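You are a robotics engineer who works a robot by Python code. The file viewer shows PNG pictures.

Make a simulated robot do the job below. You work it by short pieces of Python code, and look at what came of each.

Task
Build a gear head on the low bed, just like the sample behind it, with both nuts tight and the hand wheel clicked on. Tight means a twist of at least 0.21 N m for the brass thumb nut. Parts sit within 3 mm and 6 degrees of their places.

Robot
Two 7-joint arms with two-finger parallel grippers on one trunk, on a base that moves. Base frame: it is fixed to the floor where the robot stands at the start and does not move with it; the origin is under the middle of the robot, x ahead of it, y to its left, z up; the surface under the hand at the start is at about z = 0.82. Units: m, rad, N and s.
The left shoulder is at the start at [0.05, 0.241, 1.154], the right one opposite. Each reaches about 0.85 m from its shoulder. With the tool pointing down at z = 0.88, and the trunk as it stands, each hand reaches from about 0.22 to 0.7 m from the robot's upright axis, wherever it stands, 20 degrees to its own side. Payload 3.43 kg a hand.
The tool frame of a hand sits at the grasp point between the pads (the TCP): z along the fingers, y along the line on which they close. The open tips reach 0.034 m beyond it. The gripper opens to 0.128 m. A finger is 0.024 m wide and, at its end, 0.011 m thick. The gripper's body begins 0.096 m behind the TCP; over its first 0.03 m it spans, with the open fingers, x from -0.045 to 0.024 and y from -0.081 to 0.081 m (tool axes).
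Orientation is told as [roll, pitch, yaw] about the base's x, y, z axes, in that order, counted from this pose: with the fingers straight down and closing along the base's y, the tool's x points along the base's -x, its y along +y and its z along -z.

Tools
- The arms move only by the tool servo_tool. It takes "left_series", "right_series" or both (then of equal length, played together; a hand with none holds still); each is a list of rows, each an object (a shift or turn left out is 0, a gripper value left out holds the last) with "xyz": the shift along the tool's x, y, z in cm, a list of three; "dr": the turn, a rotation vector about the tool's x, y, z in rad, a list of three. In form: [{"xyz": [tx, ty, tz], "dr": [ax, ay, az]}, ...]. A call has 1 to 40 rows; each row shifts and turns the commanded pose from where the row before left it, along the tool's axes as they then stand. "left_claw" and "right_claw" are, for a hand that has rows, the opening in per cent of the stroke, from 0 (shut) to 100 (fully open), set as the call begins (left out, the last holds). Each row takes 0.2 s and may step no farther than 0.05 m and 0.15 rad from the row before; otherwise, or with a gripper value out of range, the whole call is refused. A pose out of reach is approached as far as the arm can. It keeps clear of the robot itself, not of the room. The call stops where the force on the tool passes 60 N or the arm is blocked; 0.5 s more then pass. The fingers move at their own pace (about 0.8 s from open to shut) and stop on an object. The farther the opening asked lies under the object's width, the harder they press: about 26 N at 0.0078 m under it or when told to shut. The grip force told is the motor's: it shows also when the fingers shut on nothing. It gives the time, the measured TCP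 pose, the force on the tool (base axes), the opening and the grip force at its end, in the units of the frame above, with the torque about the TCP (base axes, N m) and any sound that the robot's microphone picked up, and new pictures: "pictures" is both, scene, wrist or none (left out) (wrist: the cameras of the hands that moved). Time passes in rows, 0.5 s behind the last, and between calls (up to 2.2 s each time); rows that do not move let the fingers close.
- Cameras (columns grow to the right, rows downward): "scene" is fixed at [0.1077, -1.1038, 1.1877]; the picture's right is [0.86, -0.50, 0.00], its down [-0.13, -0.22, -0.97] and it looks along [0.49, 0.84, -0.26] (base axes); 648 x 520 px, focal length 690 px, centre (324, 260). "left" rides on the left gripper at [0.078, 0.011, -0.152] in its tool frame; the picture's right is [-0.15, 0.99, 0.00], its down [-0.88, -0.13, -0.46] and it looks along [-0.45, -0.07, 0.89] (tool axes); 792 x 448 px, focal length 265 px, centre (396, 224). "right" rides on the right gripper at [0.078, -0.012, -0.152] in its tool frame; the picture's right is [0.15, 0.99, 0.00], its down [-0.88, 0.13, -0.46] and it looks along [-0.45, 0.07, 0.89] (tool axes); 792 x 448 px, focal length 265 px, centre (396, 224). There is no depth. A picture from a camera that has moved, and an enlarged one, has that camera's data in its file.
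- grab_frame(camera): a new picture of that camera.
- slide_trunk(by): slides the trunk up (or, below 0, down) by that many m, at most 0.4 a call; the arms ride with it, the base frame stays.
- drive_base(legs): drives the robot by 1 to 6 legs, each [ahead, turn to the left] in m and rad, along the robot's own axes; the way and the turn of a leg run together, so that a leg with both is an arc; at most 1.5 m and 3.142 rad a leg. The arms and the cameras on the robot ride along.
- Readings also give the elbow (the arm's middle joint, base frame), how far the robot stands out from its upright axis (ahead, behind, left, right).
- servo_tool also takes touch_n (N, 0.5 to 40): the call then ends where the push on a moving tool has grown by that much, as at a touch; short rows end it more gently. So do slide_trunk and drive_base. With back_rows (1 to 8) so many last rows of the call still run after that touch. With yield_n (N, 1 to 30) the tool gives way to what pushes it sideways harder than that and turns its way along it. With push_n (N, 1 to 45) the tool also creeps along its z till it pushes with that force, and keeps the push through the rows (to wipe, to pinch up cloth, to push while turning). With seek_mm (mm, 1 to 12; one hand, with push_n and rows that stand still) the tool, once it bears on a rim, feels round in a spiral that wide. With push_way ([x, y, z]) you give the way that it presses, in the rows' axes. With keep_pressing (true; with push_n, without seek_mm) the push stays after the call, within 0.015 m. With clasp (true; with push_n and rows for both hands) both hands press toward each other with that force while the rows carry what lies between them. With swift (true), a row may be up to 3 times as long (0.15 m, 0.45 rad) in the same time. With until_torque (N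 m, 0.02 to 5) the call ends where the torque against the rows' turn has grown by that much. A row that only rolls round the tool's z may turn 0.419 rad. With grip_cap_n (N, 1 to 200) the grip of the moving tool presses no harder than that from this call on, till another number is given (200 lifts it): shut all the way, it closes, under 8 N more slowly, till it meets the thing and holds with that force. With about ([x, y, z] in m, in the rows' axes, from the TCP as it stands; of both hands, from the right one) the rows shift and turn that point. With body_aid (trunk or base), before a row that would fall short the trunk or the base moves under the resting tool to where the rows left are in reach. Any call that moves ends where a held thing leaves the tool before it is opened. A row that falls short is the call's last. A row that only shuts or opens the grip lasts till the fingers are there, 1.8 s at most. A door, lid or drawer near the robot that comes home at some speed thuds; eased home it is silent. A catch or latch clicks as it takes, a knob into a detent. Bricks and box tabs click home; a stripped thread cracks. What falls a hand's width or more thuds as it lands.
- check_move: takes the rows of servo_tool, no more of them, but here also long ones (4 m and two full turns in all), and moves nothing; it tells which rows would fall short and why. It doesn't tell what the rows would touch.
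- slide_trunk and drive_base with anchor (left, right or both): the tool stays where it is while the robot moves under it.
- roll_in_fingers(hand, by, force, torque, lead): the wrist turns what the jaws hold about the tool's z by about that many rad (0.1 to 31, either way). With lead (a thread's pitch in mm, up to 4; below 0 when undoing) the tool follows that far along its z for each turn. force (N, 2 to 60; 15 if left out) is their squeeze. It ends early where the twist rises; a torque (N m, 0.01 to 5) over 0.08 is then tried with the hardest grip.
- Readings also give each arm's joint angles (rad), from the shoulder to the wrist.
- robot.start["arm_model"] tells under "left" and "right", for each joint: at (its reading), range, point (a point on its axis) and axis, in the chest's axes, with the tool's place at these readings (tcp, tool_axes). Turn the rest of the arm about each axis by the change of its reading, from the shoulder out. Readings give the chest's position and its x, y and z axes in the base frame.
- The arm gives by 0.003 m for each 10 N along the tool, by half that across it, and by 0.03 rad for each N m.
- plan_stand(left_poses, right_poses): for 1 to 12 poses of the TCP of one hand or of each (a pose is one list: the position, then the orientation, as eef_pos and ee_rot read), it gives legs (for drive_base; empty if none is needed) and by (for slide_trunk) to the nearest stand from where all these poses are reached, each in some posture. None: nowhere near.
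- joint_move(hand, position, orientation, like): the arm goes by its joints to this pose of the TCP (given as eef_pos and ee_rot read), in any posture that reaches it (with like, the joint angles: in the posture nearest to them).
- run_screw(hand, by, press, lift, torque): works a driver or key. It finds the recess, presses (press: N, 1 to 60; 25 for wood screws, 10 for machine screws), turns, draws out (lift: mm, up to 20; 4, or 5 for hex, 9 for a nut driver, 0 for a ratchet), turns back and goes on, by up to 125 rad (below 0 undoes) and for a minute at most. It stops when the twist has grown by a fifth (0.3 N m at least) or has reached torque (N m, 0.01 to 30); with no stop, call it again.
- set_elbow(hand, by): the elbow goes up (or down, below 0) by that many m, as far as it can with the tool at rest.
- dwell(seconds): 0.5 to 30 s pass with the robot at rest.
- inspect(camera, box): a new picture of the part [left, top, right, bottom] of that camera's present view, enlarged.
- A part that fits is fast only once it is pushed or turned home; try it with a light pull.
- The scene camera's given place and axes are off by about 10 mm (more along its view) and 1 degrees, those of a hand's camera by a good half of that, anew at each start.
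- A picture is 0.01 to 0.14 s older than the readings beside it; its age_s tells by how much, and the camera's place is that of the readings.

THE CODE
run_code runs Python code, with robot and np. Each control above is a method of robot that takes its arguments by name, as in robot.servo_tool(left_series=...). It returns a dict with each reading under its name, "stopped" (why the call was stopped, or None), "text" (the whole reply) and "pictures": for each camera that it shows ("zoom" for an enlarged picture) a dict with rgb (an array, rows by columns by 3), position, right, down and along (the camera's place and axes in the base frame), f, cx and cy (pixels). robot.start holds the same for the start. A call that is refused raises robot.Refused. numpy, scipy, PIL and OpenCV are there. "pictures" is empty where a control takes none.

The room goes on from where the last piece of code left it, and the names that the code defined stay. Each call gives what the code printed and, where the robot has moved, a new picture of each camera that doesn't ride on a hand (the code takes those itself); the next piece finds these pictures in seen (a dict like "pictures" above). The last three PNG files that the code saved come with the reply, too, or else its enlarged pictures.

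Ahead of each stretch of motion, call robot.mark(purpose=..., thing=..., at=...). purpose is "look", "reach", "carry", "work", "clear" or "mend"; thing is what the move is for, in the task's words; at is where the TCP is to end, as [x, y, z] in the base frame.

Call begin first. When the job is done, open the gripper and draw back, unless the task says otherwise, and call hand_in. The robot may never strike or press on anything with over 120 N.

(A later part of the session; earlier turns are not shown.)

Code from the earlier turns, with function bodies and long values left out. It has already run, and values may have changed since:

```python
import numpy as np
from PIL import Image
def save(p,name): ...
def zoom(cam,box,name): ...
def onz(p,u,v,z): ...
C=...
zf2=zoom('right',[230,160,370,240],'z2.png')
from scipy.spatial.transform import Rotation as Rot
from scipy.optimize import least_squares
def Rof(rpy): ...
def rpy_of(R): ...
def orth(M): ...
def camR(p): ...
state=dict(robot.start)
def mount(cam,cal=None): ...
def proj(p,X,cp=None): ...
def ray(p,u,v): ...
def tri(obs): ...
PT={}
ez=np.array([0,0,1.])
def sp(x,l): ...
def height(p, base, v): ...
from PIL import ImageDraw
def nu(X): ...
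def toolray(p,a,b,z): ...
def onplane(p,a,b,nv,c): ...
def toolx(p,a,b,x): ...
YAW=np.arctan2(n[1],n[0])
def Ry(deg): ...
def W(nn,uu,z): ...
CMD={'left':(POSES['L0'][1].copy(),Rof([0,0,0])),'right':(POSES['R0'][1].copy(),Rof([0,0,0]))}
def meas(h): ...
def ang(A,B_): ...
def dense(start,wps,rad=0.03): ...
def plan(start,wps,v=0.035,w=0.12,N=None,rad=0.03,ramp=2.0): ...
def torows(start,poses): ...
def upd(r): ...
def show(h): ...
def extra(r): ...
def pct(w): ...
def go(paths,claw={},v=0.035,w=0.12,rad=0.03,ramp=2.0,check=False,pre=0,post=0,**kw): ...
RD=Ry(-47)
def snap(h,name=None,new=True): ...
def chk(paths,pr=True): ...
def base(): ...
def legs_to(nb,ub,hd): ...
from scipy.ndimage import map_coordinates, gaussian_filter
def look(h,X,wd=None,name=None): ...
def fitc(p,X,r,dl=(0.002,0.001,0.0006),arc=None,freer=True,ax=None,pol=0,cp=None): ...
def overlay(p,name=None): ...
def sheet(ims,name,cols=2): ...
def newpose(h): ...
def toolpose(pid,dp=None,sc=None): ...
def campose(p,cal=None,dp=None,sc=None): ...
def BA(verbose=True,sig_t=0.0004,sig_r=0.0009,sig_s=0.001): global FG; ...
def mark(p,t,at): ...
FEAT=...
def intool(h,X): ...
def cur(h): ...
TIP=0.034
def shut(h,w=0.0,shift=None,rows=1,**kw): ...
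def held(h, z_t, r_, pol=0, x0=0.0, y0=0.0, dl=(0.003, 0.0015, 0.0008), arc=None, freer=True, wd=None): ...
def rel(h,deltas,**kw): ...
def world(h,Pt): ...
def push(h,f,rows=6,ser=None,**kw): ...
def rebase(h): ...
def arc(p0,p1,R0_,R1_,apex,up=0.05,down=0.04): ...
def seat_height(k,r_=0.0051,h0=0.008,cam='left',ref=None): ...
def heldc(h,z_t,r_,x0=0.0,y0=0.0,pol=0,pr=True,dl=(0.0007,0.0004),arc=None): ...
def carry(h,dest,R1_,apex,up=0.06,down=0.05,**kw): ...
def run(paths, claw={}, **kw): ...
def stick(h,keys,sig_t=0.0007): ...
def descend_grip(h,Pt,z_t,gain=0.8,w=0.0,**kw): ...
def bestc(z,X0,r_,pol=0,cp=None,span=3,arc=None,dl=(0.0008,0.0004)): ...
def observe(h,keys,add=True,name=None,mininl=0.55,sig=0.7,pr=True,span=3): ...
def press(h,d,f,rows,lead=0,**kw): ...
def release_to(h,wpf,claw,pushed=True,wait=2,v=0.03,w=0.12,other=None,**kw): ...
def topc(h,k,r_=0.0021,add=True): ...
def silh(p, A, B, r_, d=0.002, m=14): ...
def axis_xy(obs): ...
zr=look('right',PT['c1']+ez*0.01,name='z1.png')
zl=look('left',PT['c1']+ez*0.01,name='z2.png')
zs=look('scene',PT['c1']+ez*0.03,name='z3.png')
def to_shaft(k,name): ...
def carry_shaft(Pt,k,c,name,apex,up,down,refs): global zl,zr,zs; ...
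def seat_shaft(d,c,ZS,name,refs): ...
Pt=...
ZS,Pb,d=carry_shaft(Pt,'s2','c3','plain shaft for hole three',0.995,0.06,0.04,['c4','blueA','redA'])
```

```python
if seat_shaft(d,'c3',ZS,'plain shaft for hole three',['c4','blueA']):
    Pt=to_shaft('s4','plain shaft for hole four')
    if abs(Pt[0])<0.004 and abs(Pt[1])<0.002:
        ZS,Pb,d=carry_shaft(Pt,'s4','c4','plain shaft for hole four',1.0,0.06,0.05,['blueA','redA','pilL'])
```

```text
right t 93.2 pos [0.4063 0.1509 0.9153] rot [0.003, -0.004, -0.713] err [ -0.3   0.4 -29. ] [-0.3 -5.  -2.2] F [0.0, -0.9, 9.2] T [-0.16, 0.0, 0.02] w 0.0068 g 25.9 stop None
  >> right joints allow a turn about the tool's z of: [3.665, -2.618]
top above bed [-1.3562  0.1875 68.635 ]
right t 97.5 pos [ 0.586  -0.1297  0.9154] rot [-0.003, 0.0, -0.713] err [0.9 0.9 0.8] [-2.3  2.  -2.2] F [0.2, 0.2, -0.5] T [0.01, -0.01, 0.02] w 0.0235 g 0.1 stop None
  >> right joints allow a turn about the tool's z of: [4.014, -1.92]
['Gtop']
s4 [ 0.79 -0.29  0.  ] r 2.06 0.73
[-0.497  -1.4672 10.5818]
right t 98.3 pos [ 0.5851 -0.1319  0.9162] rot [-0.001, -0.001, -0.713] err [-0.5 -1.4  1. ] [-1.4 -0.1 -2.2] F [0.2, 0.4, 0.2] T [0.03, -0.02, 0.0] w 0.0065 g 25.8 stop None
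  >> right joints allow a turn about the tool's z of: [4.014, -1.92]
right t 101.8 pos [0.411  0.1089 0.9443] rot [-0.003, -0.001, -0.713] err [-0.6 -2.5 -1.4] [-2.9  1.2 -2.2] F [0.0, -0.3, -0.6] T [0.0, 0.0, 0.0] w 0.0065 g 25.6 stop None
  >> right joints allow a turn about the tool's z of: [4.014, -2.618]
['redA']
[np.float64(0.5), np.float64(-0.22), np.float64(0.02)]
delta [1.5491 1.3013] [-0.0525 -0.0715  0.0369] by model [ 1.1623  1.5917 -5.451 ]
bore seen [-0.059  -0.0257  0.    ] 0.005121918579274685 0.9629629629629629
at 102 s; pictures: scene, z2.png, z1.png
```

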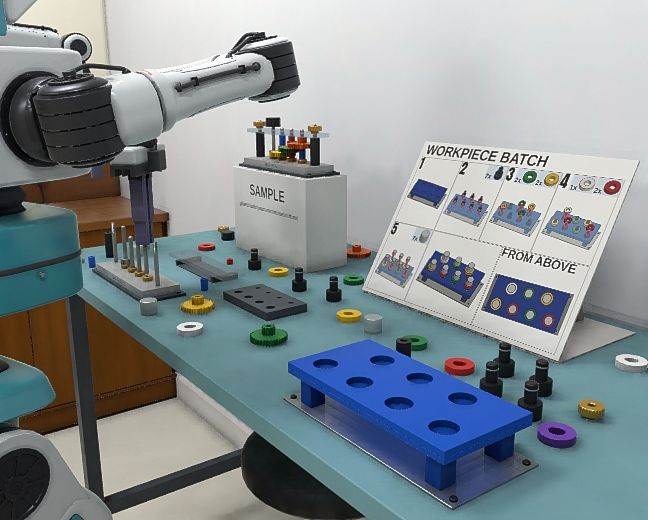

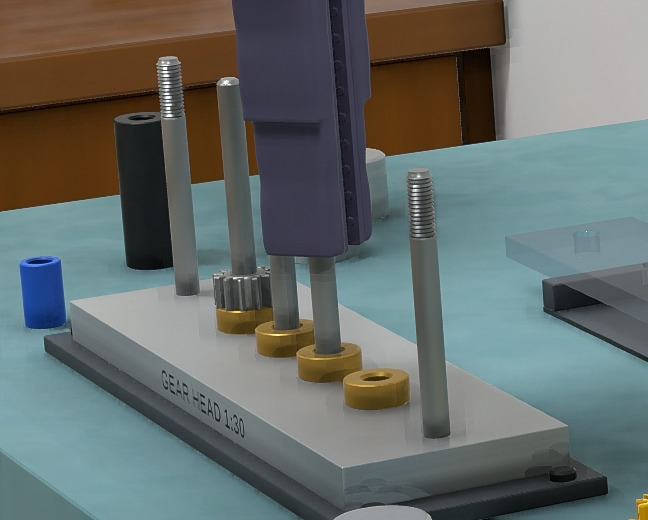

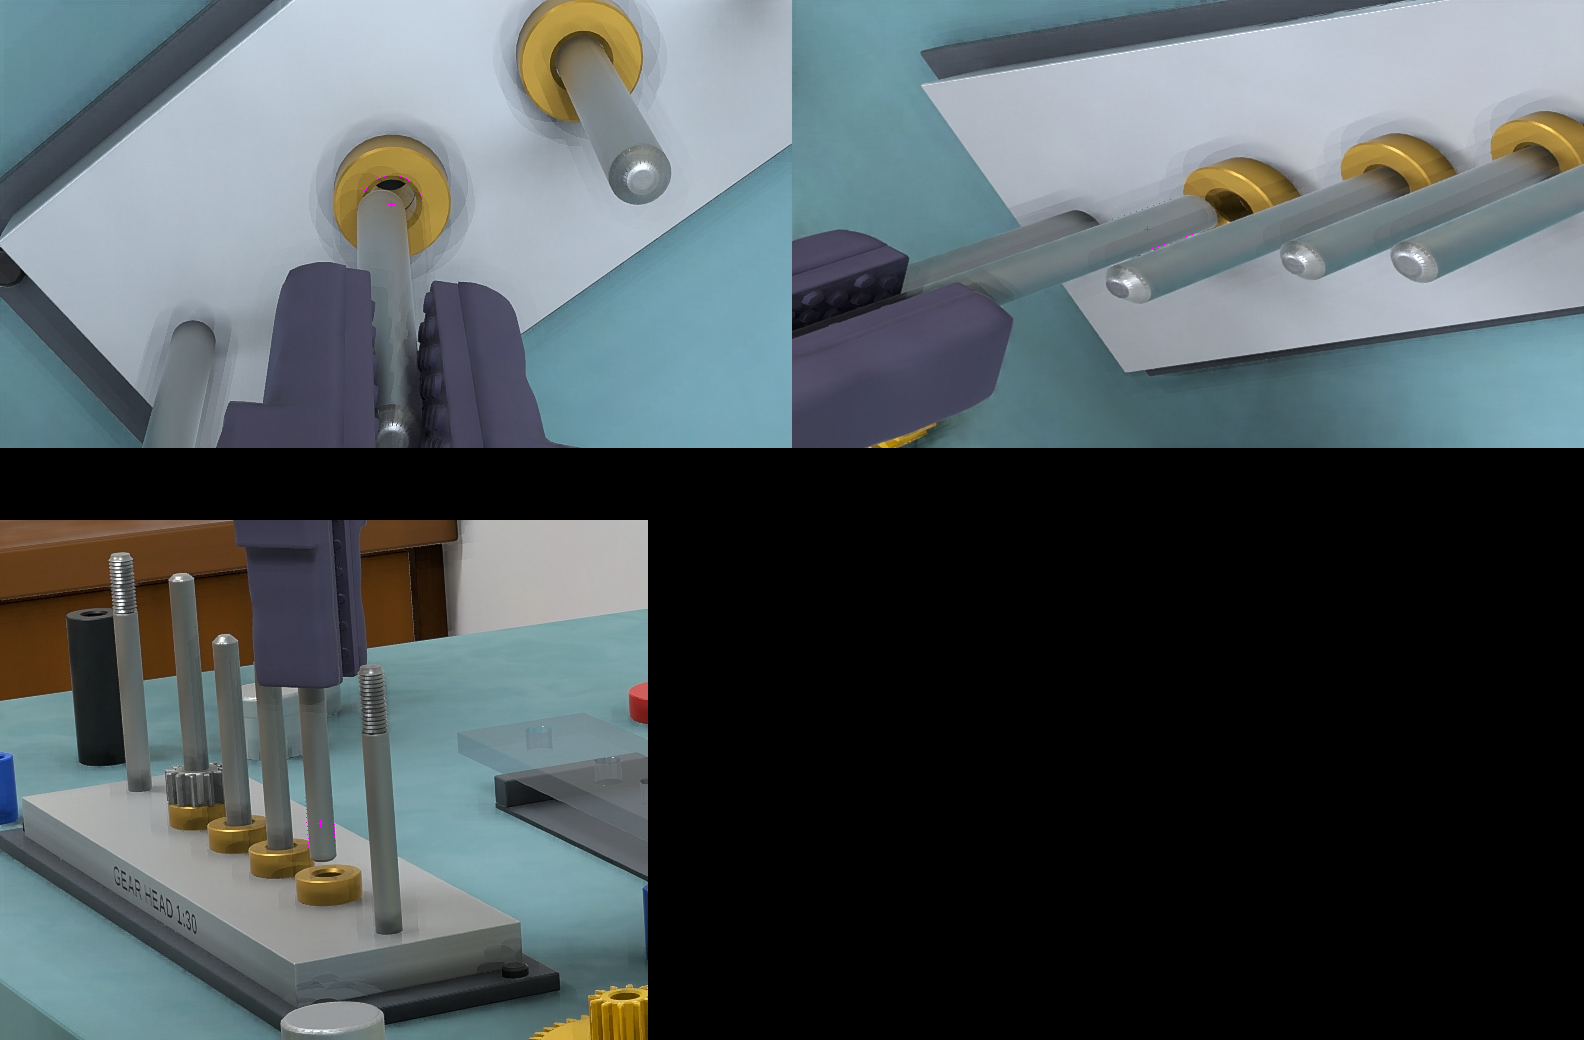

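```python
ok=seat_shaft(d,'c4',ZS,'plain shaft for hole four',['redA']); print(ok)
def phase(p,X,r_,N,arc=None,cp=None,draw=True,sign=1,ch=None,rt=None):
    # angle (deg, in the frame of X) of a tooth, from the bright top faces on a circle
    img=gaussian_filter(p['rgb'].astype(float),(0.7,0.7,0)); cp=cp or campose(p); X=np.array(X)
    th=np.radians(np.arange(0,360,0.25)) if arc is None else np.radians(np.concatenate([np.arange(a,b,0.25) for a,b in arc]))
    P=X+np.c_[np.cos(th),np.sin(th),0*th]*r_; uv=proj(p,P,cp)
    ok=(uv[:,0]>1)&(uv[:,0]<img.shape[1]-2)&(uv[:,1]>1)&(uv[:,1]<img.shape[0]-2)
    val=np.stack([map_coordinates(img[...,c],[uv[:,1]-0.5,uv[:,0]-0.5],order=1) for c in range(3)],-1)
    v=val@np.array(ch if ch is not None else [1,1,1.]); v=(v-v[ok].mean())*ok*sign
    F=np.sum(v*np.exp(1j*N*th)); ph=np.degrees(np.angle(F))/N; q=abs(F)/np.sum(abs(v))
    return ph,q
def drawteeth(p,X,ph,N,r0,r1,cp=None,im=None,col='magenta'):
    im=im or Image.fromarray(p['rgb']); d=ImageDraw.Draw(im)
    for k in range(N):
        a=np.radians(ph+k*360/N); e=np.array([np.cos(a),np.sin(a),0]); A=proj(p,np.array(X)+e*r0,cp)-0.5; B_=proj(p,np.array(X)+e*r1,cp)-0.5
        d.line([A[0],A[1],B_[0],B_[1]],fill=col)
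    return im
ims=[]
for k,ch in (('Ytop',[1,1,-1.]),('Gtop',[-1,1,-0.5])):
    p=[o[0] for o in C[k] if 'rgb' in o[0] and o[0]['pose'][0]=='R'][-1 if k=='Ytop' else -1]
    if k=='Gtop': p=zf2
    X=PT[k]; b=bestc(p,X,0.00415); X=b[1]; print(k,p['pose'],X-PT[k])
    for N in (30,32,34,36,38,40): print(N,np.round(phase(p,X-ez*0.013,0.0275,N,ch=ch),2),end=' ')
    ph,q=phase(p,X,0.009,12); print('\npinion',ph,q); im=drawteeth(p,X,ph,12,0.008,0.0105)
    phw,q=phase(p,X-ez*0.013,0.0275,36,ch=ch); print('wheel',phw,q); ims.append(drawteeth(p,X-ez*0.013,phw,36,0.026,0.0285,im=im))
sheet(ims,'z1.png')
```

```text
right t 104.4 pos [0.4118 0.1121 0.9168] rot [-0.001, -0.001, -0.713] err [ -0.1   1.1 -27.3] [-1.4 -0.1 -2.2] F [0.0, -1.9, 7.4] T [-0.12, 0.01, 0.01] w 0.0065 g 25.8 stop None
  >> right joints allow a turn about the tool's z of: [3.84, -2.618]
top above bed [ 0.0553 -0.158  69.021 ]
True
Ytop R19 [ 0.0001 -0.0002  0.    ]
30 [3.46 0.12] 32 [-5.39  0.02] 34 [4.62 0.42] 36 [-2.43  0.68] 38 [0.77 0.41] 40 [-1.39  0.04] 
pinion 1.719726213626475 0.5760083507802481
wheel -2.432762733081819 0.6810029860842675
Gtop R0 [ 0.     -0.0001  0.    ]
30 [0.85 0.01] 32 [-5.29  0.04] 34 [0.03 0.03] 36 [-2.92  0.63] 38 [-3.98  0.13] 40 [3.83 0.05] 
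pinion 11.83592009721873 0.6306605120478627
wheel -2.9248134876061815 0.6256681913135209
at 104 s; pictures: scene, z2.png, z1.png
```

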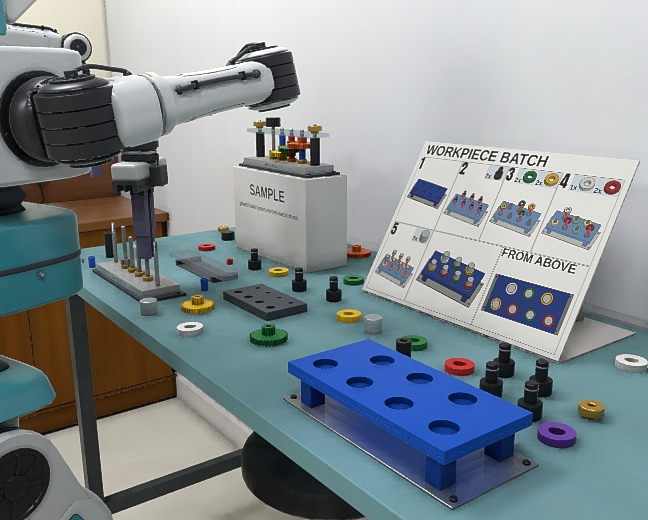

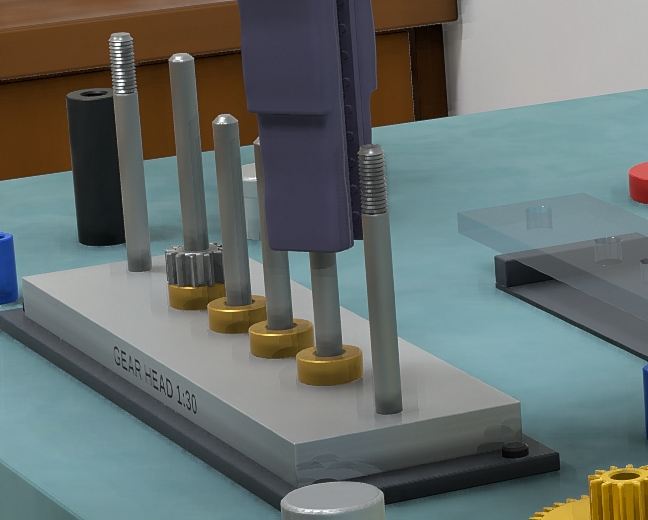

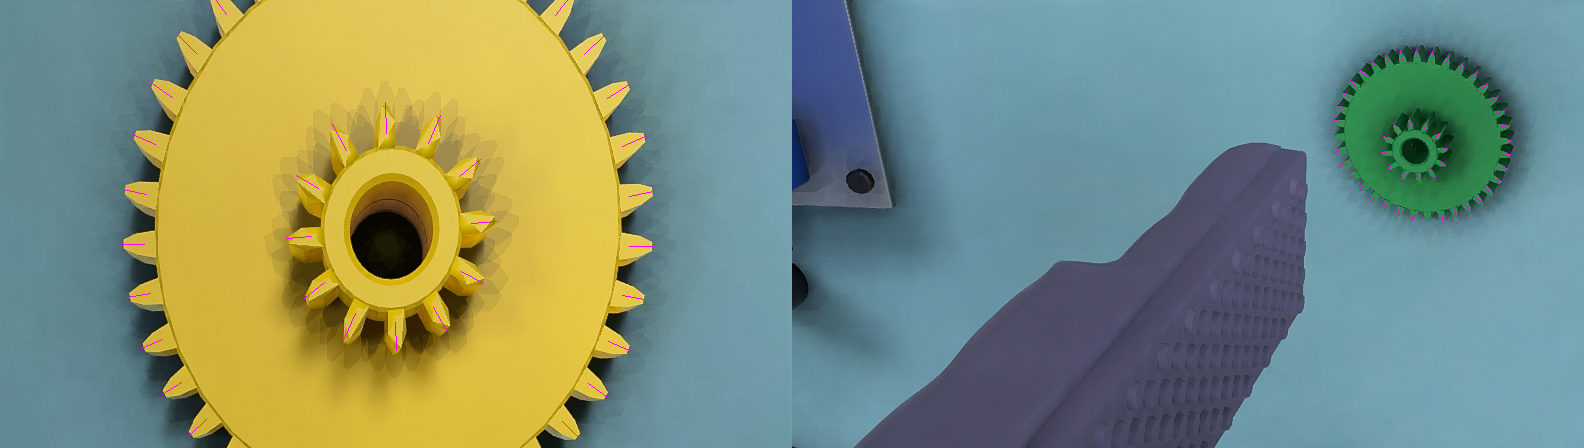

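```python
RY=Ry(-49)
hv=PT['Ytop']+ez*(TIP+0.005)
mark('reach','yellow gear',PT['Ytop']+ez*0.023)
r=release_to('right',lambda p,R:arc(p,hv,R,RY,0.985,0.065,0.075),0.028)
print(stick('right',['blueB','Gtop','Ytop'])); 
o=observe('right',['Ytop'],add=False,name='z1.png'); Pt=intool('right',o['Ytop']); print(Pt*1000)
zr=look('right',PT['Ytop'],name='z2.png'); zs=look('scene',PT['c2']+ez*0.03,name='z3.png')
```

```text
right t 108.0 pos [ 0.4546 -0.0435  0.8789] rot [-0.004, 0.004, -0.748] err [ 1.4 -0.8 -0.9] [-0.2  5.7 -2.3] F [-0.2, -0.8, 0.3] T [0.03, -0.03, 0.02] w 0.0276 g 0.1 stop None
  >> right joints allow a turn about the tool's z of: [3.316, -2.443]
['blueB', 'Gtop', 'Ytop']
right Ytop [ 0.05 -0.05  0.  ] r 4.16 inl 1.0 
[ 1.4024 -0.5228 38.9265]
at 108 s; pictures: scene, z1.png, z2.png, z3.png
```

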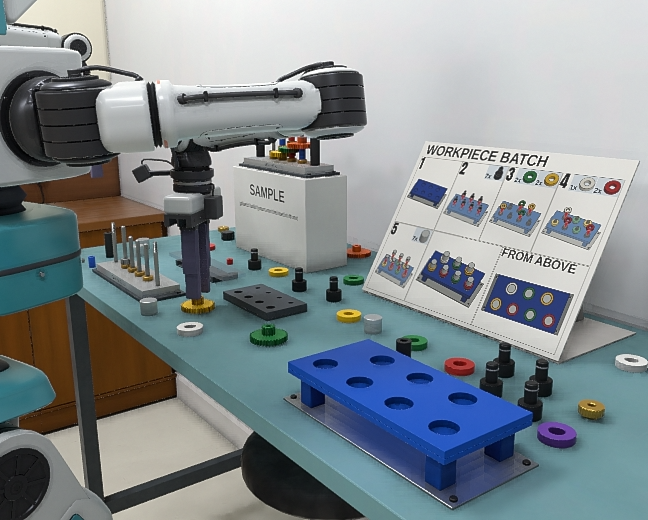

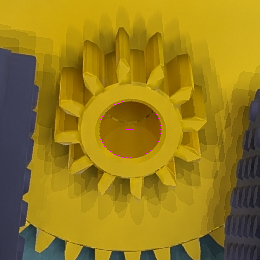

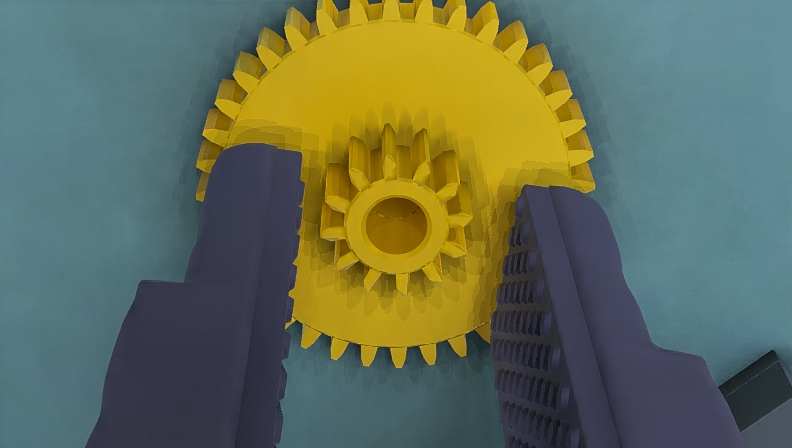

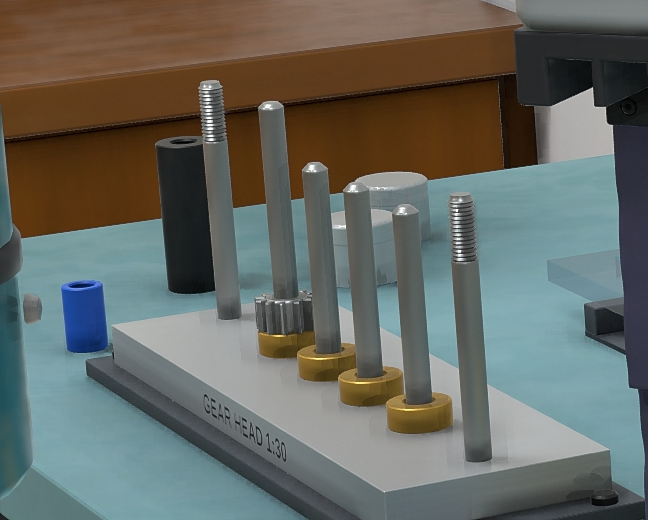

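```python
FEAT['sLt']=(0.003,0); FEAT['sRt']=(0.003,0)
snap('left'); o=observe('left',['blueA','pilL','redring','blueB','sLt'],name='z1.png'); BA(False,sig_t=0.0007)
zs=look('scene',PT['c2']+ez*0.04); zl=look('left',PT['c2']+ez*0.05,wd=140)
for i,hh in ((1,0.0835),(2,0.0695),(3,0.0695),(4,0.0695)):
    k='t%d'%i; X=PT['h%d'%i]+ez*hh
    o1=silh(zs,X-ez*0.02,X-ez*0.004,0.004); o2=silh(zl,X-ez*0.015,X-ez*0.003,0.004)
    b=bestc(zl,X-ez*(0.0015 if i==1 else 0.0025),0.004,span=1)
    print(k,'scene',round(o1[2]*1000,2),'left',round(o2[2]*1000,2),'left circle',((b[1]-X)*1000).round(2),round(b[2]*1000,2),round(b[3],2)); PT[k]=X
overlay(zs,'z2.png'); overlay(zl,'z3.png')
print(PT['Ytop'],PT['Gtop'],PT['blueA'],PT['redA'],PT['pilL'],PT['yelring'],PT['h1'],PT['sLt'])
o=observe('right',['Ytop'],add=False); Pt=intool('right',o['Ytop'])
descend_grip('right',Pt,0.0232)
```

```text
left blueA [ 1.81 -0.25  0.  ] r 4.26 inl 1.0 
left pilL [ 1.66 -0.23  0.  ] r 4.35 inl 0.99 
left redring [ 2.13 -0.01  0.  ] r 8.56 inl 0.97 
left blueB [ 2.82 -1.16  0.  ] r 4.22 inl 1.0 
left sLt [ 2.13 -0.7   0.  ] r 2.97 inl 0.91 
t1 scene -0.43 left 0.33 left circle [ 0.43 -0.22 -1.5 ] 4.01 0.82
t2 scene -0.32 left 0.37 left circle [ 0.64 -0.72 -2.5 ] 4.03 0.84
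t3 scene -0.05 left -0.02 left circle [ 0.27 -1.04 -2.5 ] 4.05 0.83
t4 scene -0.45 left 0.3 left circle [ 0.62 -1.43 -2.5 ] 4.08 0.62
[ 0.4532 -0.0426  0.8411] [ 0.4945 -0.2357  0.8406] [0.3572 0.3388 0.8405] [0.6147 0.2117 0.8289] [0.4106 0.4072 0.8729] [0.6669 0.0836 0.8273] [0.3999 0.2221 0.8375] [0.3936 0.2782 0.9192]
right Ytop [-0.16  0.03  0.  ] r 4.36 inl 0.83 
right t 109.0 pos [ 0.4521 -0.0416  0.8654] rot [-0.004, 0.004, -0.748] err [-1.4  1.   1.1] [-0.2  5.7 -2.3] F [0.3, 0.7, 0.0] T [-0.01, -0.01, 0.0] w 0.0276 g 0.1 stop None
  >> right joints allow a turn about the tool's z of: [3.316, -2.618]
right t 109.8 pos [ 0.4521 -0.0415  0.8653] rot [-0.004, 0.004, -0.748] err [-1.4  1.1  1. ] [-0.2  5.7 -2.3] F [0.5, 0.3, 0.1] T [0.0, 0.03, 0.0] w 0.0192 g 25.7 stop None
  >> right joints allow a turn about the tool's z of: [3.316, -2.618]
at 110 s; pictures: scene, z1.png, z2.png, z3.png
```

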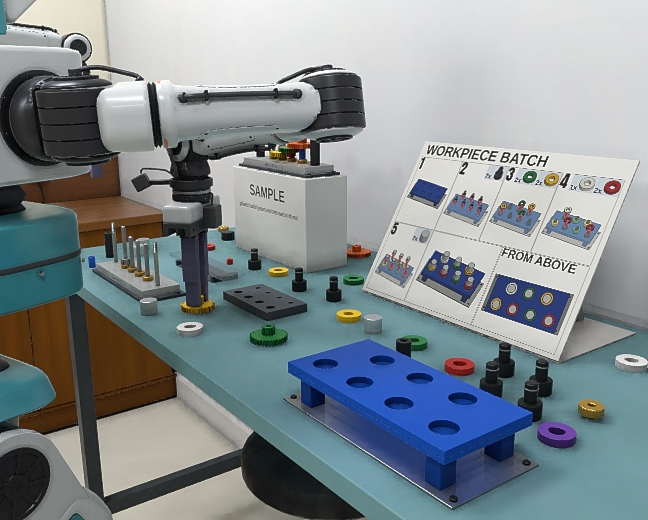

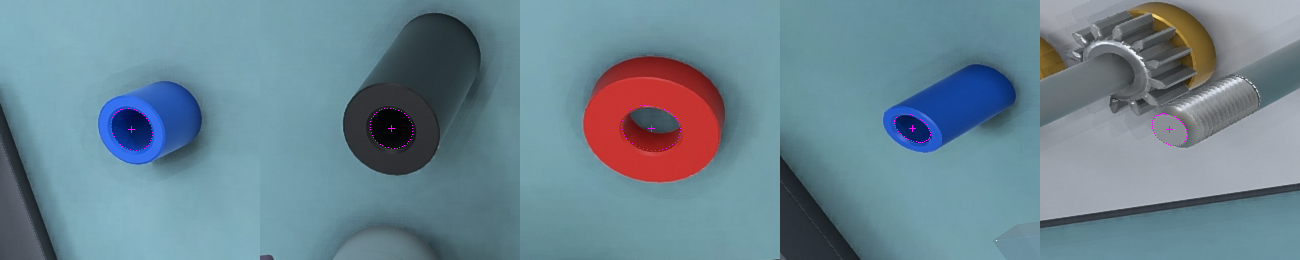

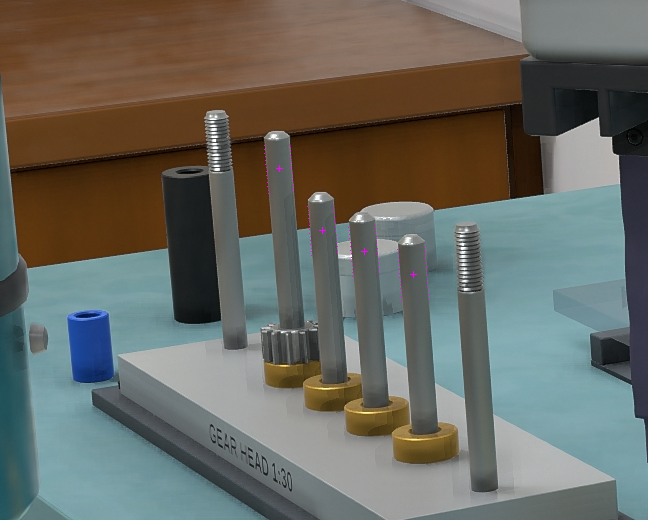

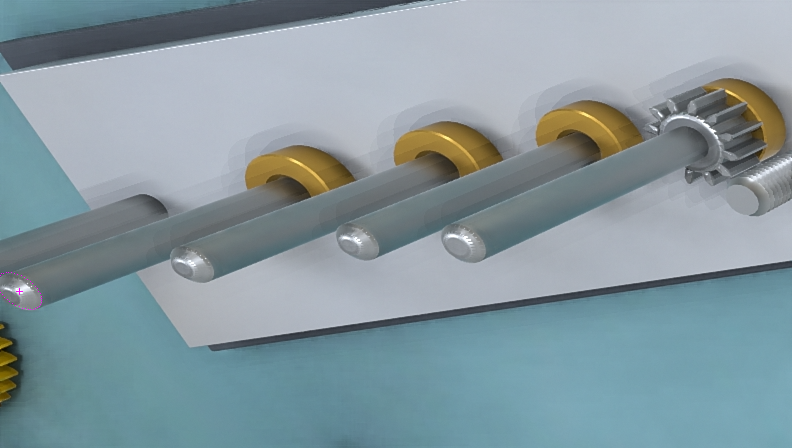

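```python
C['Ytop_']=C.pop('Ytop'); PT['Ytop_']=PT['Ytop']
stick('right',['blueB','Gtop'])
zt=intool('right',PT['Ytop'])[2]; Xh,zz=heldc('right',zt,0.00415)
zz=look('right',world('right',Xh+[0,0,0.013]))
phw,q=phase(zz,Xh+[0,0,0.0128],0.0275,36,cp=mount('right'),ch=[1,1,-1.],arc=[(-55,55)]); print('wheel in tool',phw,q)
im1=drawteeth(zz,Xh+[0,0,0.0128],phw,36,0.026,0.0285,cp=mount('right'))
zl=look('left',PT['h1']+ez*0.019); X=PT['h1']+ez*0.019
b=bestc(zl,X,0.0067,span=1); print(b[1]-X,b[2],b[3])
php,q=phase(zl,X,0.0088,12); print('input pinion',php,q)
im2=drawteeth(zl,X,php,12,0.008,0.0105); c=proj(zl,X)
sheet([im1,im2.crop((int(c[0])-99,int(c[1])-56,int(c[0])+99,int(c[1])+56)).resize((792,448),Image.LANCZOS)],'z1.png')
```

```text
held [-0.81  0.02 24.03] r 4.16 inl 1.0
wheel in tool -0.09578363928117864 0.47692576258478453
[ 0.0005 -0.0002  0.    ] 0.006695350958581736 0.5888888888888889
input pinion 3.9717167480780997 0.43562335174990036
at 110 s; pictures: z1.png
```

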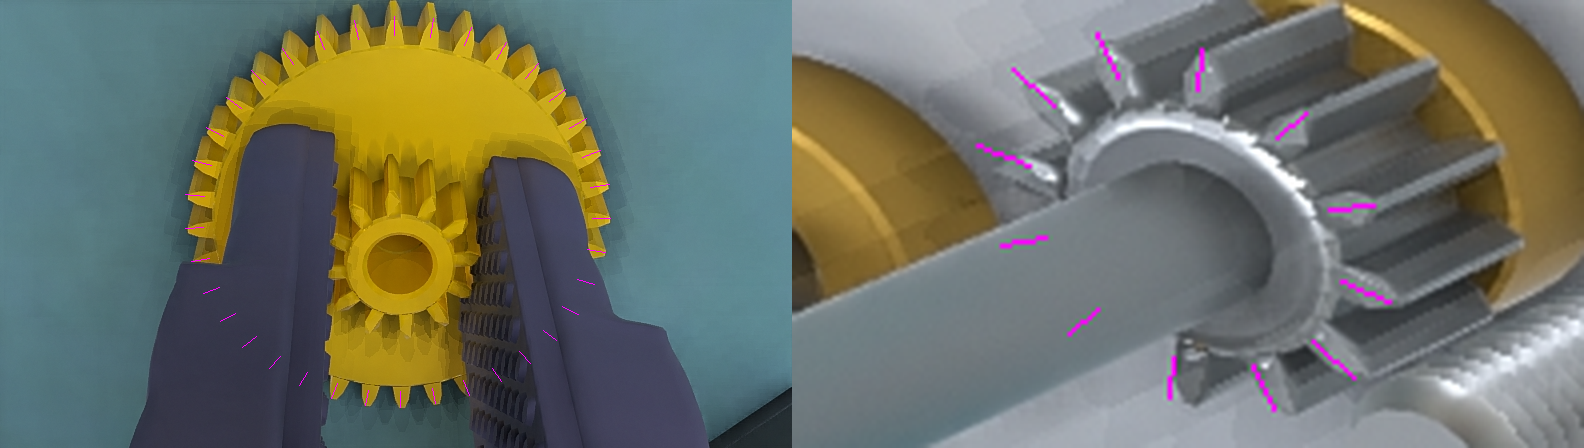

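```python
def wrapd(a,P): return (a+P/2)%P-P/2
def mesh_yaw(php,Np,Nw,ph_tool,near):
    # bench yaw (deg) of a hand whose wheel has a tooth at ph_tool (tool axes), to mesh with a pinion on its left
    al=np.degrees(YAW)-90; de=wrapd(php-al,360/Np); want=al+180-de*Np/Nw+180/Nw
    y=want-180+ph_tool-np.degrees(YAW)
    return near+wrapd(y-near,360/Nw)
yw=mesh_yaw(5.0,12,36,phw,-47); print(yw); RG=Ry(yw)
Pg=Xh+[0,0,0.0231]
mark('carry','yellow gear',PT['c2']+ez*Pg[2])
r=carry('right',PT['t2']+ez*0.019-RG@Pg,RG,1.015,0.13,0.025)
print(stick('right',['blueA','sLt','pilL','redA','redring']))
Xh,zz=heldc('right',Xh[2],0.00415,x0=Xh[0]); Xw=world('right',Xh)
print('delta',(PT['t2']-Xw)*1000)
zl=look('left',PT['t2']+ez*0.02,wd=160); zs=look('scene',PT['t2']+ez*0.01)
o1=silh(zs,Xw-ez*0.021,Xw-ez*0.015,0.0283); print('scene wheel',o1[2]*1000)
o2=silh(zs,PT['t2']-ez*0.02,PT['t2']-ez*0.004,0.004); print('scene shaft',o2[2]*1000)
overlay(zz,'z1.png'); overlay(zl,'z2.png'); overlay(zs,'z3.png');
```

```text
-44.67100884175383
right t 113.3 pos [0.4039 0.1863 0.9713] rot [-0.001, 0.0, -0.67] err [ 0.7 -0.5 -1.8] [-0.8  0.6  0.1] F [0.0, 0.3, 0.4] T [0.0, 0.01, 0.03] w 0.0192 g 25.8 stop None
  >> right joints allow a turn about the tool's z of: [3.665, -2.443]
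['blueA', 'sLt', 'pilL', 'redA', 'redring']
held [-0.82  0.04 24.03] r 4.16 inl 0.99
delta [ -0.375    0.2901 -39.908 ]
scene wheel -0.65
scene shaft -0.3749999999999999
at 113 s; pictures: scene, z1.png, z2.png, z3.png
```

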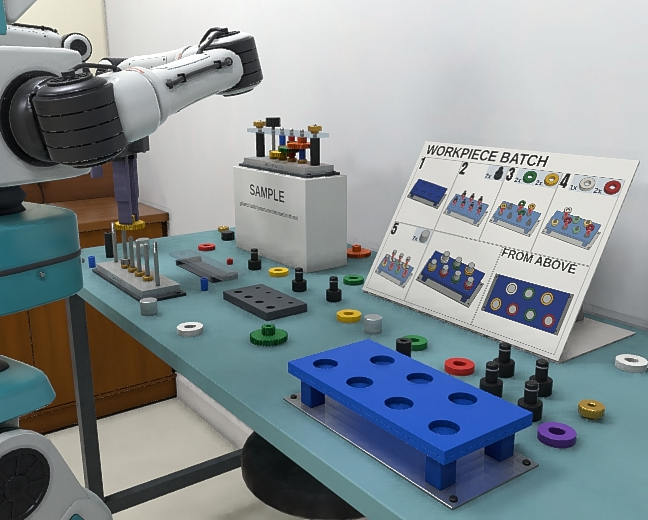

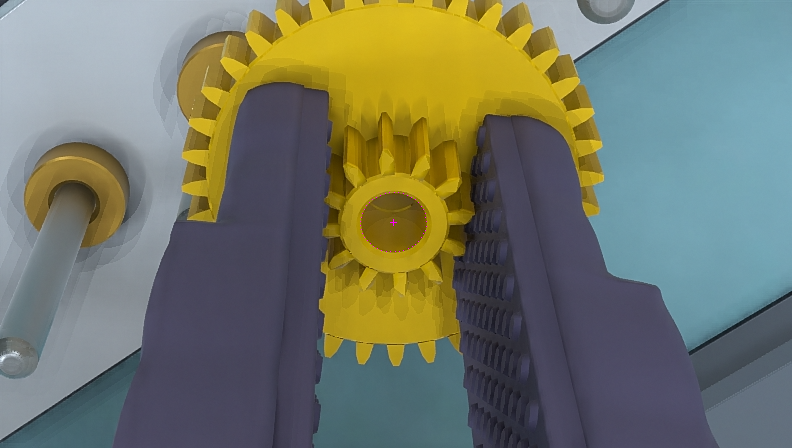

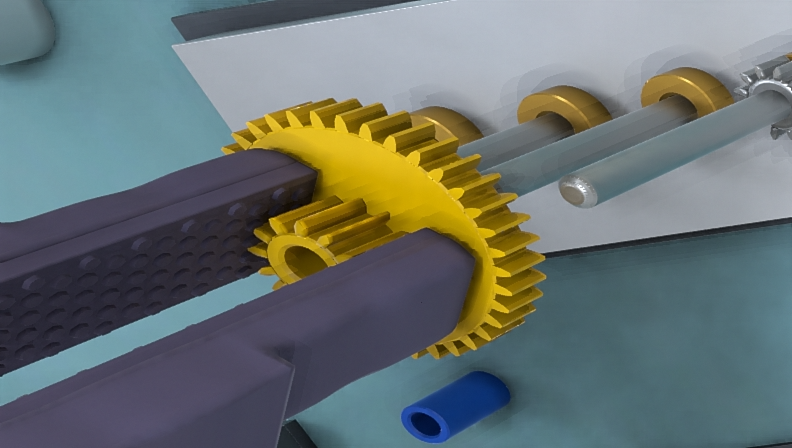

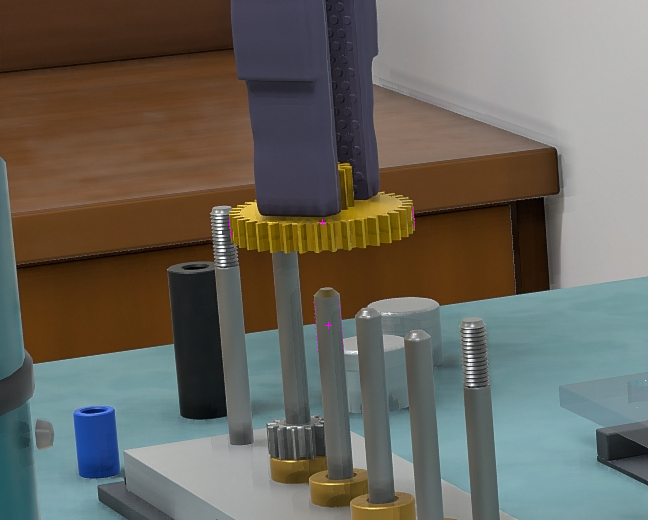

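```python
mark('work','yellow gear',PT['c2']+ez*Pg[2])
dz=(PT['c2']-world('right',Pg))[2]; print(dz)
r=rel('right',[[-0.0003,0.0002,-0.006],[-0.0003,0.0002,dz-0.003]],v=0.005,ramp=1,rad=0.003,touch_n=8)
print(stick('right',['blueA','sLt','pilL','redA','redring']))
Xh2,zz=heldc('right',Xh[2],0.00415,x0=Xh[0]); print('left to go',(PT['c2']-world('right',Pg))*1000)
zr=look('right',(PT['c1']+PT['c2'])/2+ez*0.01,name='z1.png'); zl=look('left',PT['c2']+ez*0.01,name='z2.png'); zs=look('scene',PT['c2']+ez*0.03,name='z3.png')
```

```text
-0.07868000799925501
right t 117.1 pos [0.4032 0.187  0.8927] rot [-0.001, 0.0, -0.67] err [-0.1  0.3  3.4] [-0.8  0.6  0.1] F [-0.7, 0.4, 2.7] T [-0.02, 0.02, 0.01] w 0.0192 g 25.8 stop None
  >> right joints allow a turn about the tool's z of: [3.491, -2.443]
['blueA', 'sLt', 'pilL', 'redA', 'redring']
held [ 1.89 -0.09 24.03] r 4.11 inl 0.56
left to go [-0.1429  0.0115 -0.4544]
at 117 s; pictures: scene, z1.png, z2.png, z3.png
```

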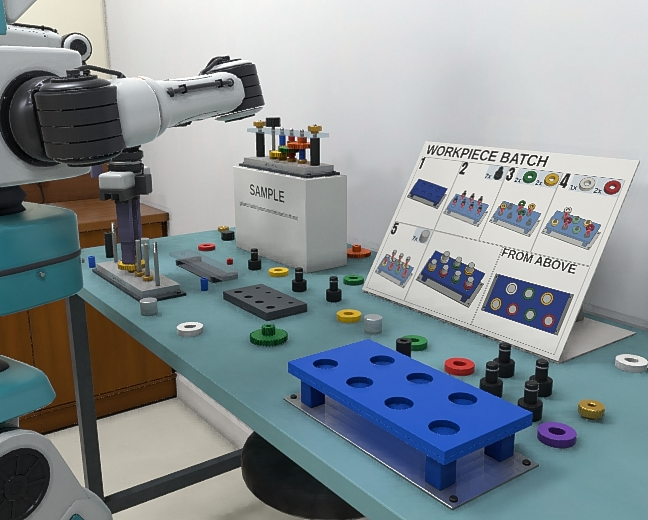

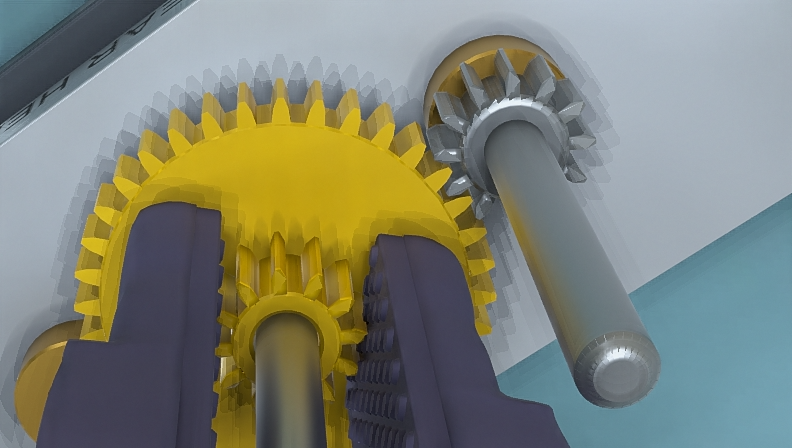

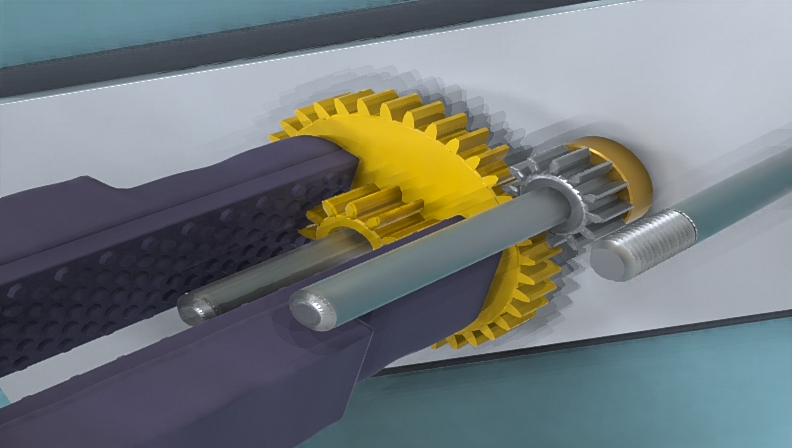

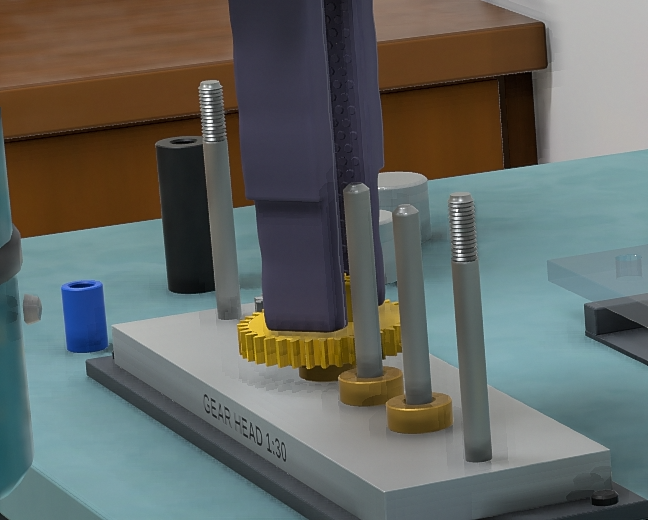

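```python
print(state['left_joint angles'],state['left_elbow'],meas('left'),CMD['left'])
def rel_rows(h,wpf,F=None,wait=2,v=0.03,w=0.12,keepxy=True):
    p,R=np.array(cur(h)[0]),CMD[h][1]
    if F is None: start=CMD[h]; p=np.r_[CMD[h][0][:2],p[2]]
    else:
        p=np.r_[CMD[h][0][:2],p[2]] if keepxy else p; start=(p-ez*F,R)
    return start,[(p,R)]*(1+wait)+plan((p,R),wpf(p,R),v,w,None,0.03,2.5)
def check(paths):
    N=max(len(x) for x in paths.values()); a={h+'_series':torows(CMD[h],list(x)+[x[-1]]*(N-len(x))) for h,x in paths.items()}
    t=robot.check_move(**a)['text']; print(N,'rows:',t); return 'every row' in t
RGg=Ry(-39.3); hvR=PT['Gtop']+ez*(TIP+0.005)
st,rowsR=rel_rows('right',lambda p,R:arc(p,hvR,R,RGg,1.0,0.11,0.06))
RL=Ry(10); hvL=PT['redA']+ez*(TIP+0.012)
CMD['left']=(np.array(cur('left')[0]),Rot.from_rotvec([-0.002,-0.002,0.002]).as_matrix()@Ry(0))
rowsL=[CMD['left']]*9+plan(CMD['left'],[(hvL+ez*0.11,RL,0.09),(hvL,RL)],0.03,0.12,None,0.03,2.5)
if check({'right':rowsR,'left':rowsL}):
    mark('reach','red spacer under the green gear',PT['redA']+ez*0.026)
    r=run({'right':rowsR,'left':rowsL},{'right':0.028,'left':0.026})
    print(stick('right',['Gtop','yelring2'])); L1=snap('left','z1.png'); observe('left',['redA','blueB','redring','yelring','sLt','sRt'],name='z2.png',span=4); BA(sig_t=0.0007)
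    print(intool('left',PT['redA'])*1000); look('left',PT['redA'],name='z3.png')
```

```text
[-0.831, 2.328, 0.782, 1.436, 2.082, -1.45, 0.04] [0.0934, 0.448, 1.2923] (array([0.3909, 0.4856, 1.0306]), array([[-0.9933, -0.1157,  0.0075],
       [-0.1157,  0.9933, -0.0042],
       [-0.007 , -0.005 , -1.    ]])) (array([0.3893, 0.4855, 1.03  ]), array([[-0.994 , -0.1093,  0.    ],
       [-0.1093,  0.994 , -0.    ],
       [-0.    , -0.    , -1.    ]]))
27 rows: left hand would fall short: row 16, 17, 18, 19, 20, 21, 22, 23, 24, 25 (row 16: joint 1, 2 at its end (1 is at the shoulder); short by 0.013 m and 0.0 rad; another posture of the arm reaches the last pose; with body_aid the robot looks for a place from which the rows are in reach)
at 117 s; pictures: scene
```

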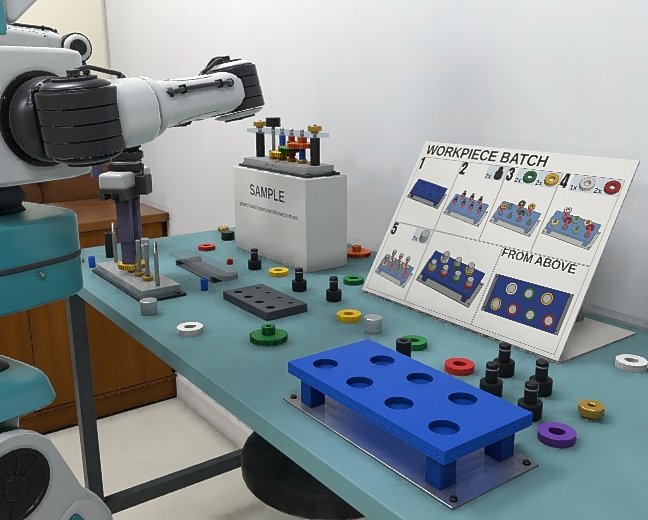

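```python
AM=robot.start['arm_model']
def fk(h,q,full=False):
    m=AM[h]; R=np.eye(3); t=np.zeros(3); pts=[]
    for i in range(7):
        p=np.array(m['point'][i]); a=np.array(m['axis'][i]); a=a/np.linalg.norm(a); pts.append(R@p+t)
        Q=Rot.from_rotvec(a*(q[i]-m['at'][i])).as_matrix(); t=R@(p-Q@p)+t; R=R@Q
    P=R@np.array(m['tcp'])+t; Rt=R@orth(np.array(m['tool_axes']).T)
    return (P,Rt,np.array(pts)) if full else (P,Rt)
def chest(b=None,z=None):
    b=base() if b is None else b
    return np.array([b[0],b[1],state['chest position'][2] if z is None else z]),Rot.from_rotvec([0,0,b[2]]).as_matrix()
def fkw(h,q,ch=None):
    c,Q=ch or chest(); P,R,pts=fk(h,q,True); return c+Q@P,Q@R,c+pts@Q.T
for h in ('left','right'): print(fkw(h,state[h+'_joint angles'])[0],state[h+'_eef_pos'],fkw(h,state[h+'_joint angles'])[2][3],state[h+'_elbow'])
def ik(h,P,R,q0,ch=None,wq=1e-3,elbow_z=None):
    rg=np.array(AM[h]['range']); q0=np.clip(q0,rg[:,0]+0.03,rg[:,1]-0.03); ch=ch or chest()
    def f(q):
        p,r,pts=fkw(h,q,ch); e=np.r_[p-P,0.2*Rot.from_matrix(r@R.T).as_rotvec(),wq*(q-q0)]
        return e if elbow_z is None else np.r_[e,0.1*(pts[3][2]-elbow_z)]
    s=least_squares(f,q0,bounds=(rg[:,0]+0.02,rg[:,1]-0.02)); return s.x,np.linalg.norm(s.fun[:6])
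q0=np.array(state['left_joint angles'])
print(state['right_joint angles'])
for nm,P,R in [('a',W(0.47,-0.30,1.05),Ry(10)),('b',W(0.55,-0.22,1.05),Ry(10)),('c',hvL+ez*0.12,Ry(10))]:
  for ezz in (1.0,1.08,1.15,1.25):
    q,e=ik('left',P,R,np.array([1.6,0.4,-1.6,1.4,1.5,-1.5,0.3]),elbow_z=ezz); 
    q2,e2=ik('left',P,R,np.array([1.6,0.4,1.6,1.4,1.5,-1.5,0.3]),elbow_z=ezz)
    if e2<e: q,e=q2,e2
    path=[fkw('left',q0+(q-q0)*s) for s in np.linspace(0,1,21)]
    pp=np.array([nu(p[0]) for p in path]); tilt=max(np.degrees(np.arccos(-p[1][2,2])) for p in path)
    print(nm,ezz,q.round(2),round(e,4),'min',pp.min(0),'max',pp.max(0),'tilt',round(tilt))
```

```text
[0.3885 0.4885 1.0305] [0.3909, 0.4856, 1.0306] [0.0902 0.4494 1.2913] [0.0934, 0.448, 1.2923]
[0.4028 0.1887 0.8927] [0.4032, 0.187, 0.8927] [ 0.5119 -0.0863  1.1811] [0.5141, -0.0896, 1.1781]
[1.679, -0.031, -1.756, 1.534, -1.452, 1.388, -0.457]
a 1.0 [ 1.57  0.67 -1.14  1.59  1.58 -1.99  0.74] 0.0026 min [ 0.2515 -0.5774  0.945 ] max [ 0.4699 -0.3     1.0637] tilt 25
a 1.08 [ 1.58  0.67 -1.16  1.59  1.59 -1.99  0.74] 0.0013 min [ 0.2513 -0.5776  0.9449] max [ 0.47   -0.3     1.0638] tilt 25
a 1.15 [ 1.59  0.67 -1.16  1.58  1.59 -1.99  0.74] 0.0002 min [ 0.2512 -0.5777  0.9449] max [ 0.47   -0.3     1.0638] tilt 25
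a 1.25 [ 1.99  0.7  -1.74  1.58  1.89 -1.67  0.68] 0.0 min [ 0.2642 -0.5769  0.9469] max [ 0.47   -0.3     1.0642] tilt 32
b 1.0 [ 1.58  0.31 -1.13  1.26  1.44 -1.99  0.74] 0.0026 min [ 0.2476 -0.6037  0.892 ] max [ 0.5499 -0.22    1.0589] tilt 32
b 1.08 [ 1.59  0.31 -1.14  1.26  1.44 -1.99  0.74] 0.0014 min [ 0.2475 -0.6039  0.8919] max [ 0.55   -0.22    1.0589] tilt 33
b 1.15 [ 1.59  0.3  -1.14  1.25  1.45 -1.99  0.74] 0.0003 min [ 0.2474 -0.6041  0.8918] max [ 0.55  -0.22   1.059] tilt 33
b 1.25 [ 1.92  0.35 -1.69  1.25  1.88 -1.67  0.71] 0.0 min [ 0.2671 -0.5942  0.9046] max [ 0.55   -0.22    1.0579] tilt 41
c 1.0 [ 1.41 -0.22 -0.63  0.7   0.65 -1.99  0.44] 0.0021 min [ 0.2078 -0.6753  0.7662] max [ 0.634  -0.1436  1.0641] tilt 32
c 1.08 [ 1.42 -0.22 -0.62  0.68  0.64 -1.99  0.43] 0.0008 min [ 0.2071 -0.677   0.7654] max [ 0.6342 -0.1436  1.0647] tilt 32
c 1.15 [ 1.54 -0.13 -1.04  0.67  1.12 -1.87  0.54] 0.0 min [ 0.2234 -0.6566  0.7807] max [ 0.6344 -0.1436  1.0592] tilt 38
c 1.25 [ 1.93 -0.15 -2.21  0.67  2.33 -1.47  0.47] 0.0001 min [ 0.2536 -0.6102  0.7926] max [ 0.6344 -0.1425  1.043 ] tilt 59
at 117 s; pictures: none, as the robot has not moved
```

```python
mark('reach','green gear',PT['Gtop']+ez*0.023)
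r=run({'right':rowsR},{'right':0.028})
print(stick('right',['Gtop','yelring2'])); o=observe('right',['Gtop'],add=False,name='z1.png'); print(intool('right',o['Gtop'])*1000)
zs=look('scene',PT['c2']+ez*0.03,name='z3.png')
res_=[]
for P in [W(0.47,-0.30,1.08),W(0.47,-0.30,1.14),W(0.45,-0.38,1.08),W(0.44,-0.42,1.06),W(0.5,-0.33,1.12),W(0.42,-0.34,1.08)]:
  for ezz in (1.15,1.22,1.28,1.34):
    q,e=ik('left',P,Ry(10),np.array([1.9,0.7,-1.6,1.5,1.8,-1.7,0.6]),elbow_z=ezz)
    path=[fkw('left',q0+(q-q0)*s) for s in np.linspace(0,1,21)]
    pp=np.array([p[0] for p in path]); tilt=max(np.degrees(np.arccos(-p[1][2,2])) for p in path)
    a=pp[0]; dl=(P-a)/np.linalg.norm(P-a); s=np.clip((pp-a)@dl,0,np.linalg.norm(P-a)); dev=np.linalg.norm(pp-a-s[:,None]*dl,axis=1).max()
    if e<0.0005: print(nu(P),ezz,q.round(2),'dev',round(dev,3),'zmin',round(pp[:,2].min(),3),'tilt',round(tilt))
```

```text
right t 122.6 pos [ 0.4937 -0.2361  0.8815] rot [-0.004, 0.003, -0.579] err [-0.8 -0.5  1.8] [-1.7  4.7 -2.6] F [-0.6, 0.2, 1.3] T [-0.01, 0.02, 0.02] w 0.0278 g 0.1 stop None
  >> right joints allow a turn about the tool's z of: [4.189, -1.745]
['Gtop', 'yelring2']
right Gtop [-0.02 -0.02  0.  ] r 4.14 inl 0.87 
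[-0.9147  0.1777 40.1073]
[ 0.47 -0.3   1.08] 1.22 [ 1.84  0.68 -1.43  1.53  1.77 -1.88  0.71] dev 0.223 zmin 0.961 tilt 30
[ 0.47 -0.3   1.08] 1.28 [ 2.12  0.67 -1.85  1.53  1.99 -1.66  0.64] dev 0.215 zmin 0.959 tilt 36
[ 0.47 -0.3   1.08] 1.34 [ 2.38  0.56 -2.26  1.53  2.24 -1.45  0.51] dev 0.205 zmin 0.951 tilt 44
[ 0.47 -0.3   1.14] 1.22 [ 1.94  0.62 -1.4   1.41  1.82 -1.99  0.68] dev 0.226 zmin 0.984 tilt 34
[ 0.47 -0.3   1.14] 1.28 [ 2.09  0.63 -1.64  1.4   1.95 -1.87  0.63] dev 0.222 zmin 0.982 tilt 37
[ 0.47 -0.3   1.14] 1.34 [ 2.37  0.56 -2.09  1.4   2.22 -1.65  0.51] dev 0.213 zmin 0.973 tilt 44
[ 0.45 -0.38  1.08] 1.22 [ 1.88  0.83 -1.5   1.48  1.76 -1.88  0.49] dev 0.24 zmin 0.967 tilt 26
[ 0.45 -0.38  1.08] 1.28 [ 2.2   0.8  -1.98  1.48  1.99 -1.67  0.43] dev 0.233 zmin 0.955 tilt 33
[ 0.45 -0.38  1.08] 1.34 [ 2.46  0.65 -2.43  1.48  2.26 -1.45  0.29] dev 0.221 zmin 0.937 tilt 42
[ 0.44 -0.42  1.06] 1.15 [ 1.65  0.88 -1.21  1.46  1.57 -1.99  0.4 ] dev 0.255 zmin 0.965 tilt 20
[ 0.44 -0.42  1.06] 1.22 [ 1.92  0.91 -1.62  1.45  1.76 -1.81  0.38] dev 0.251 zmin 0.957 tilt 24
[ 0.44 -0.42  1.06] 1.28 [ 2.24  0.84 -2.13  1.45  2.   -1.6   0.31] dev 0.243 zmin 0.94 tilt 32
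[ 0.44 -0.42  1.06] 1.34 [ 2.47  0.68 -2.55  1.45  2.26 -1.4   0.19] dev 0.23 zmin 0.919 tilt 40
[ 0.5  -0.33  1.12] 1.22 [ 1.86  0.58 -1.37  1.26  1.7  -1.99  0.54] dev 0.246 zmin 0.957 tilt 32
[ 0.5  -0.33  1.12] 1.28 [ 2.08  0.59 -1.75  1.26  1.94 -1.8   0.49] dev 0.236 zmin 0.953 tilt 37
[ 0.5  -0.33  1.12] 1.34 [ 2.34  0.48 -2.23  1.26  2.27 -1.59  0.36] dev 0.224 zmin 0.938 tilt 46
[ 0.42 -0.34  1.08] 1.22 [ 1.89  0.88 -1.48  1.68  1.82 -1.88  0.66] dev 0.22 zmin 0.985 tilt 26
[ 0.42 -0.34  1.08] 1.28 [ 2.23  0.85 -1.94  1.68  2.   -1.66  0.59] dev 0.216 zmin 0.977 tilt 32
[ 0.42 -0.34  1.08] 1.34 [ 2.51  0.72 -2.37  1.68  2.22 -1.45  0.46] dev 0.207 zmin 0.965 tilt 40
at 123 s; pictures: scene, z1.png, z3.png
```

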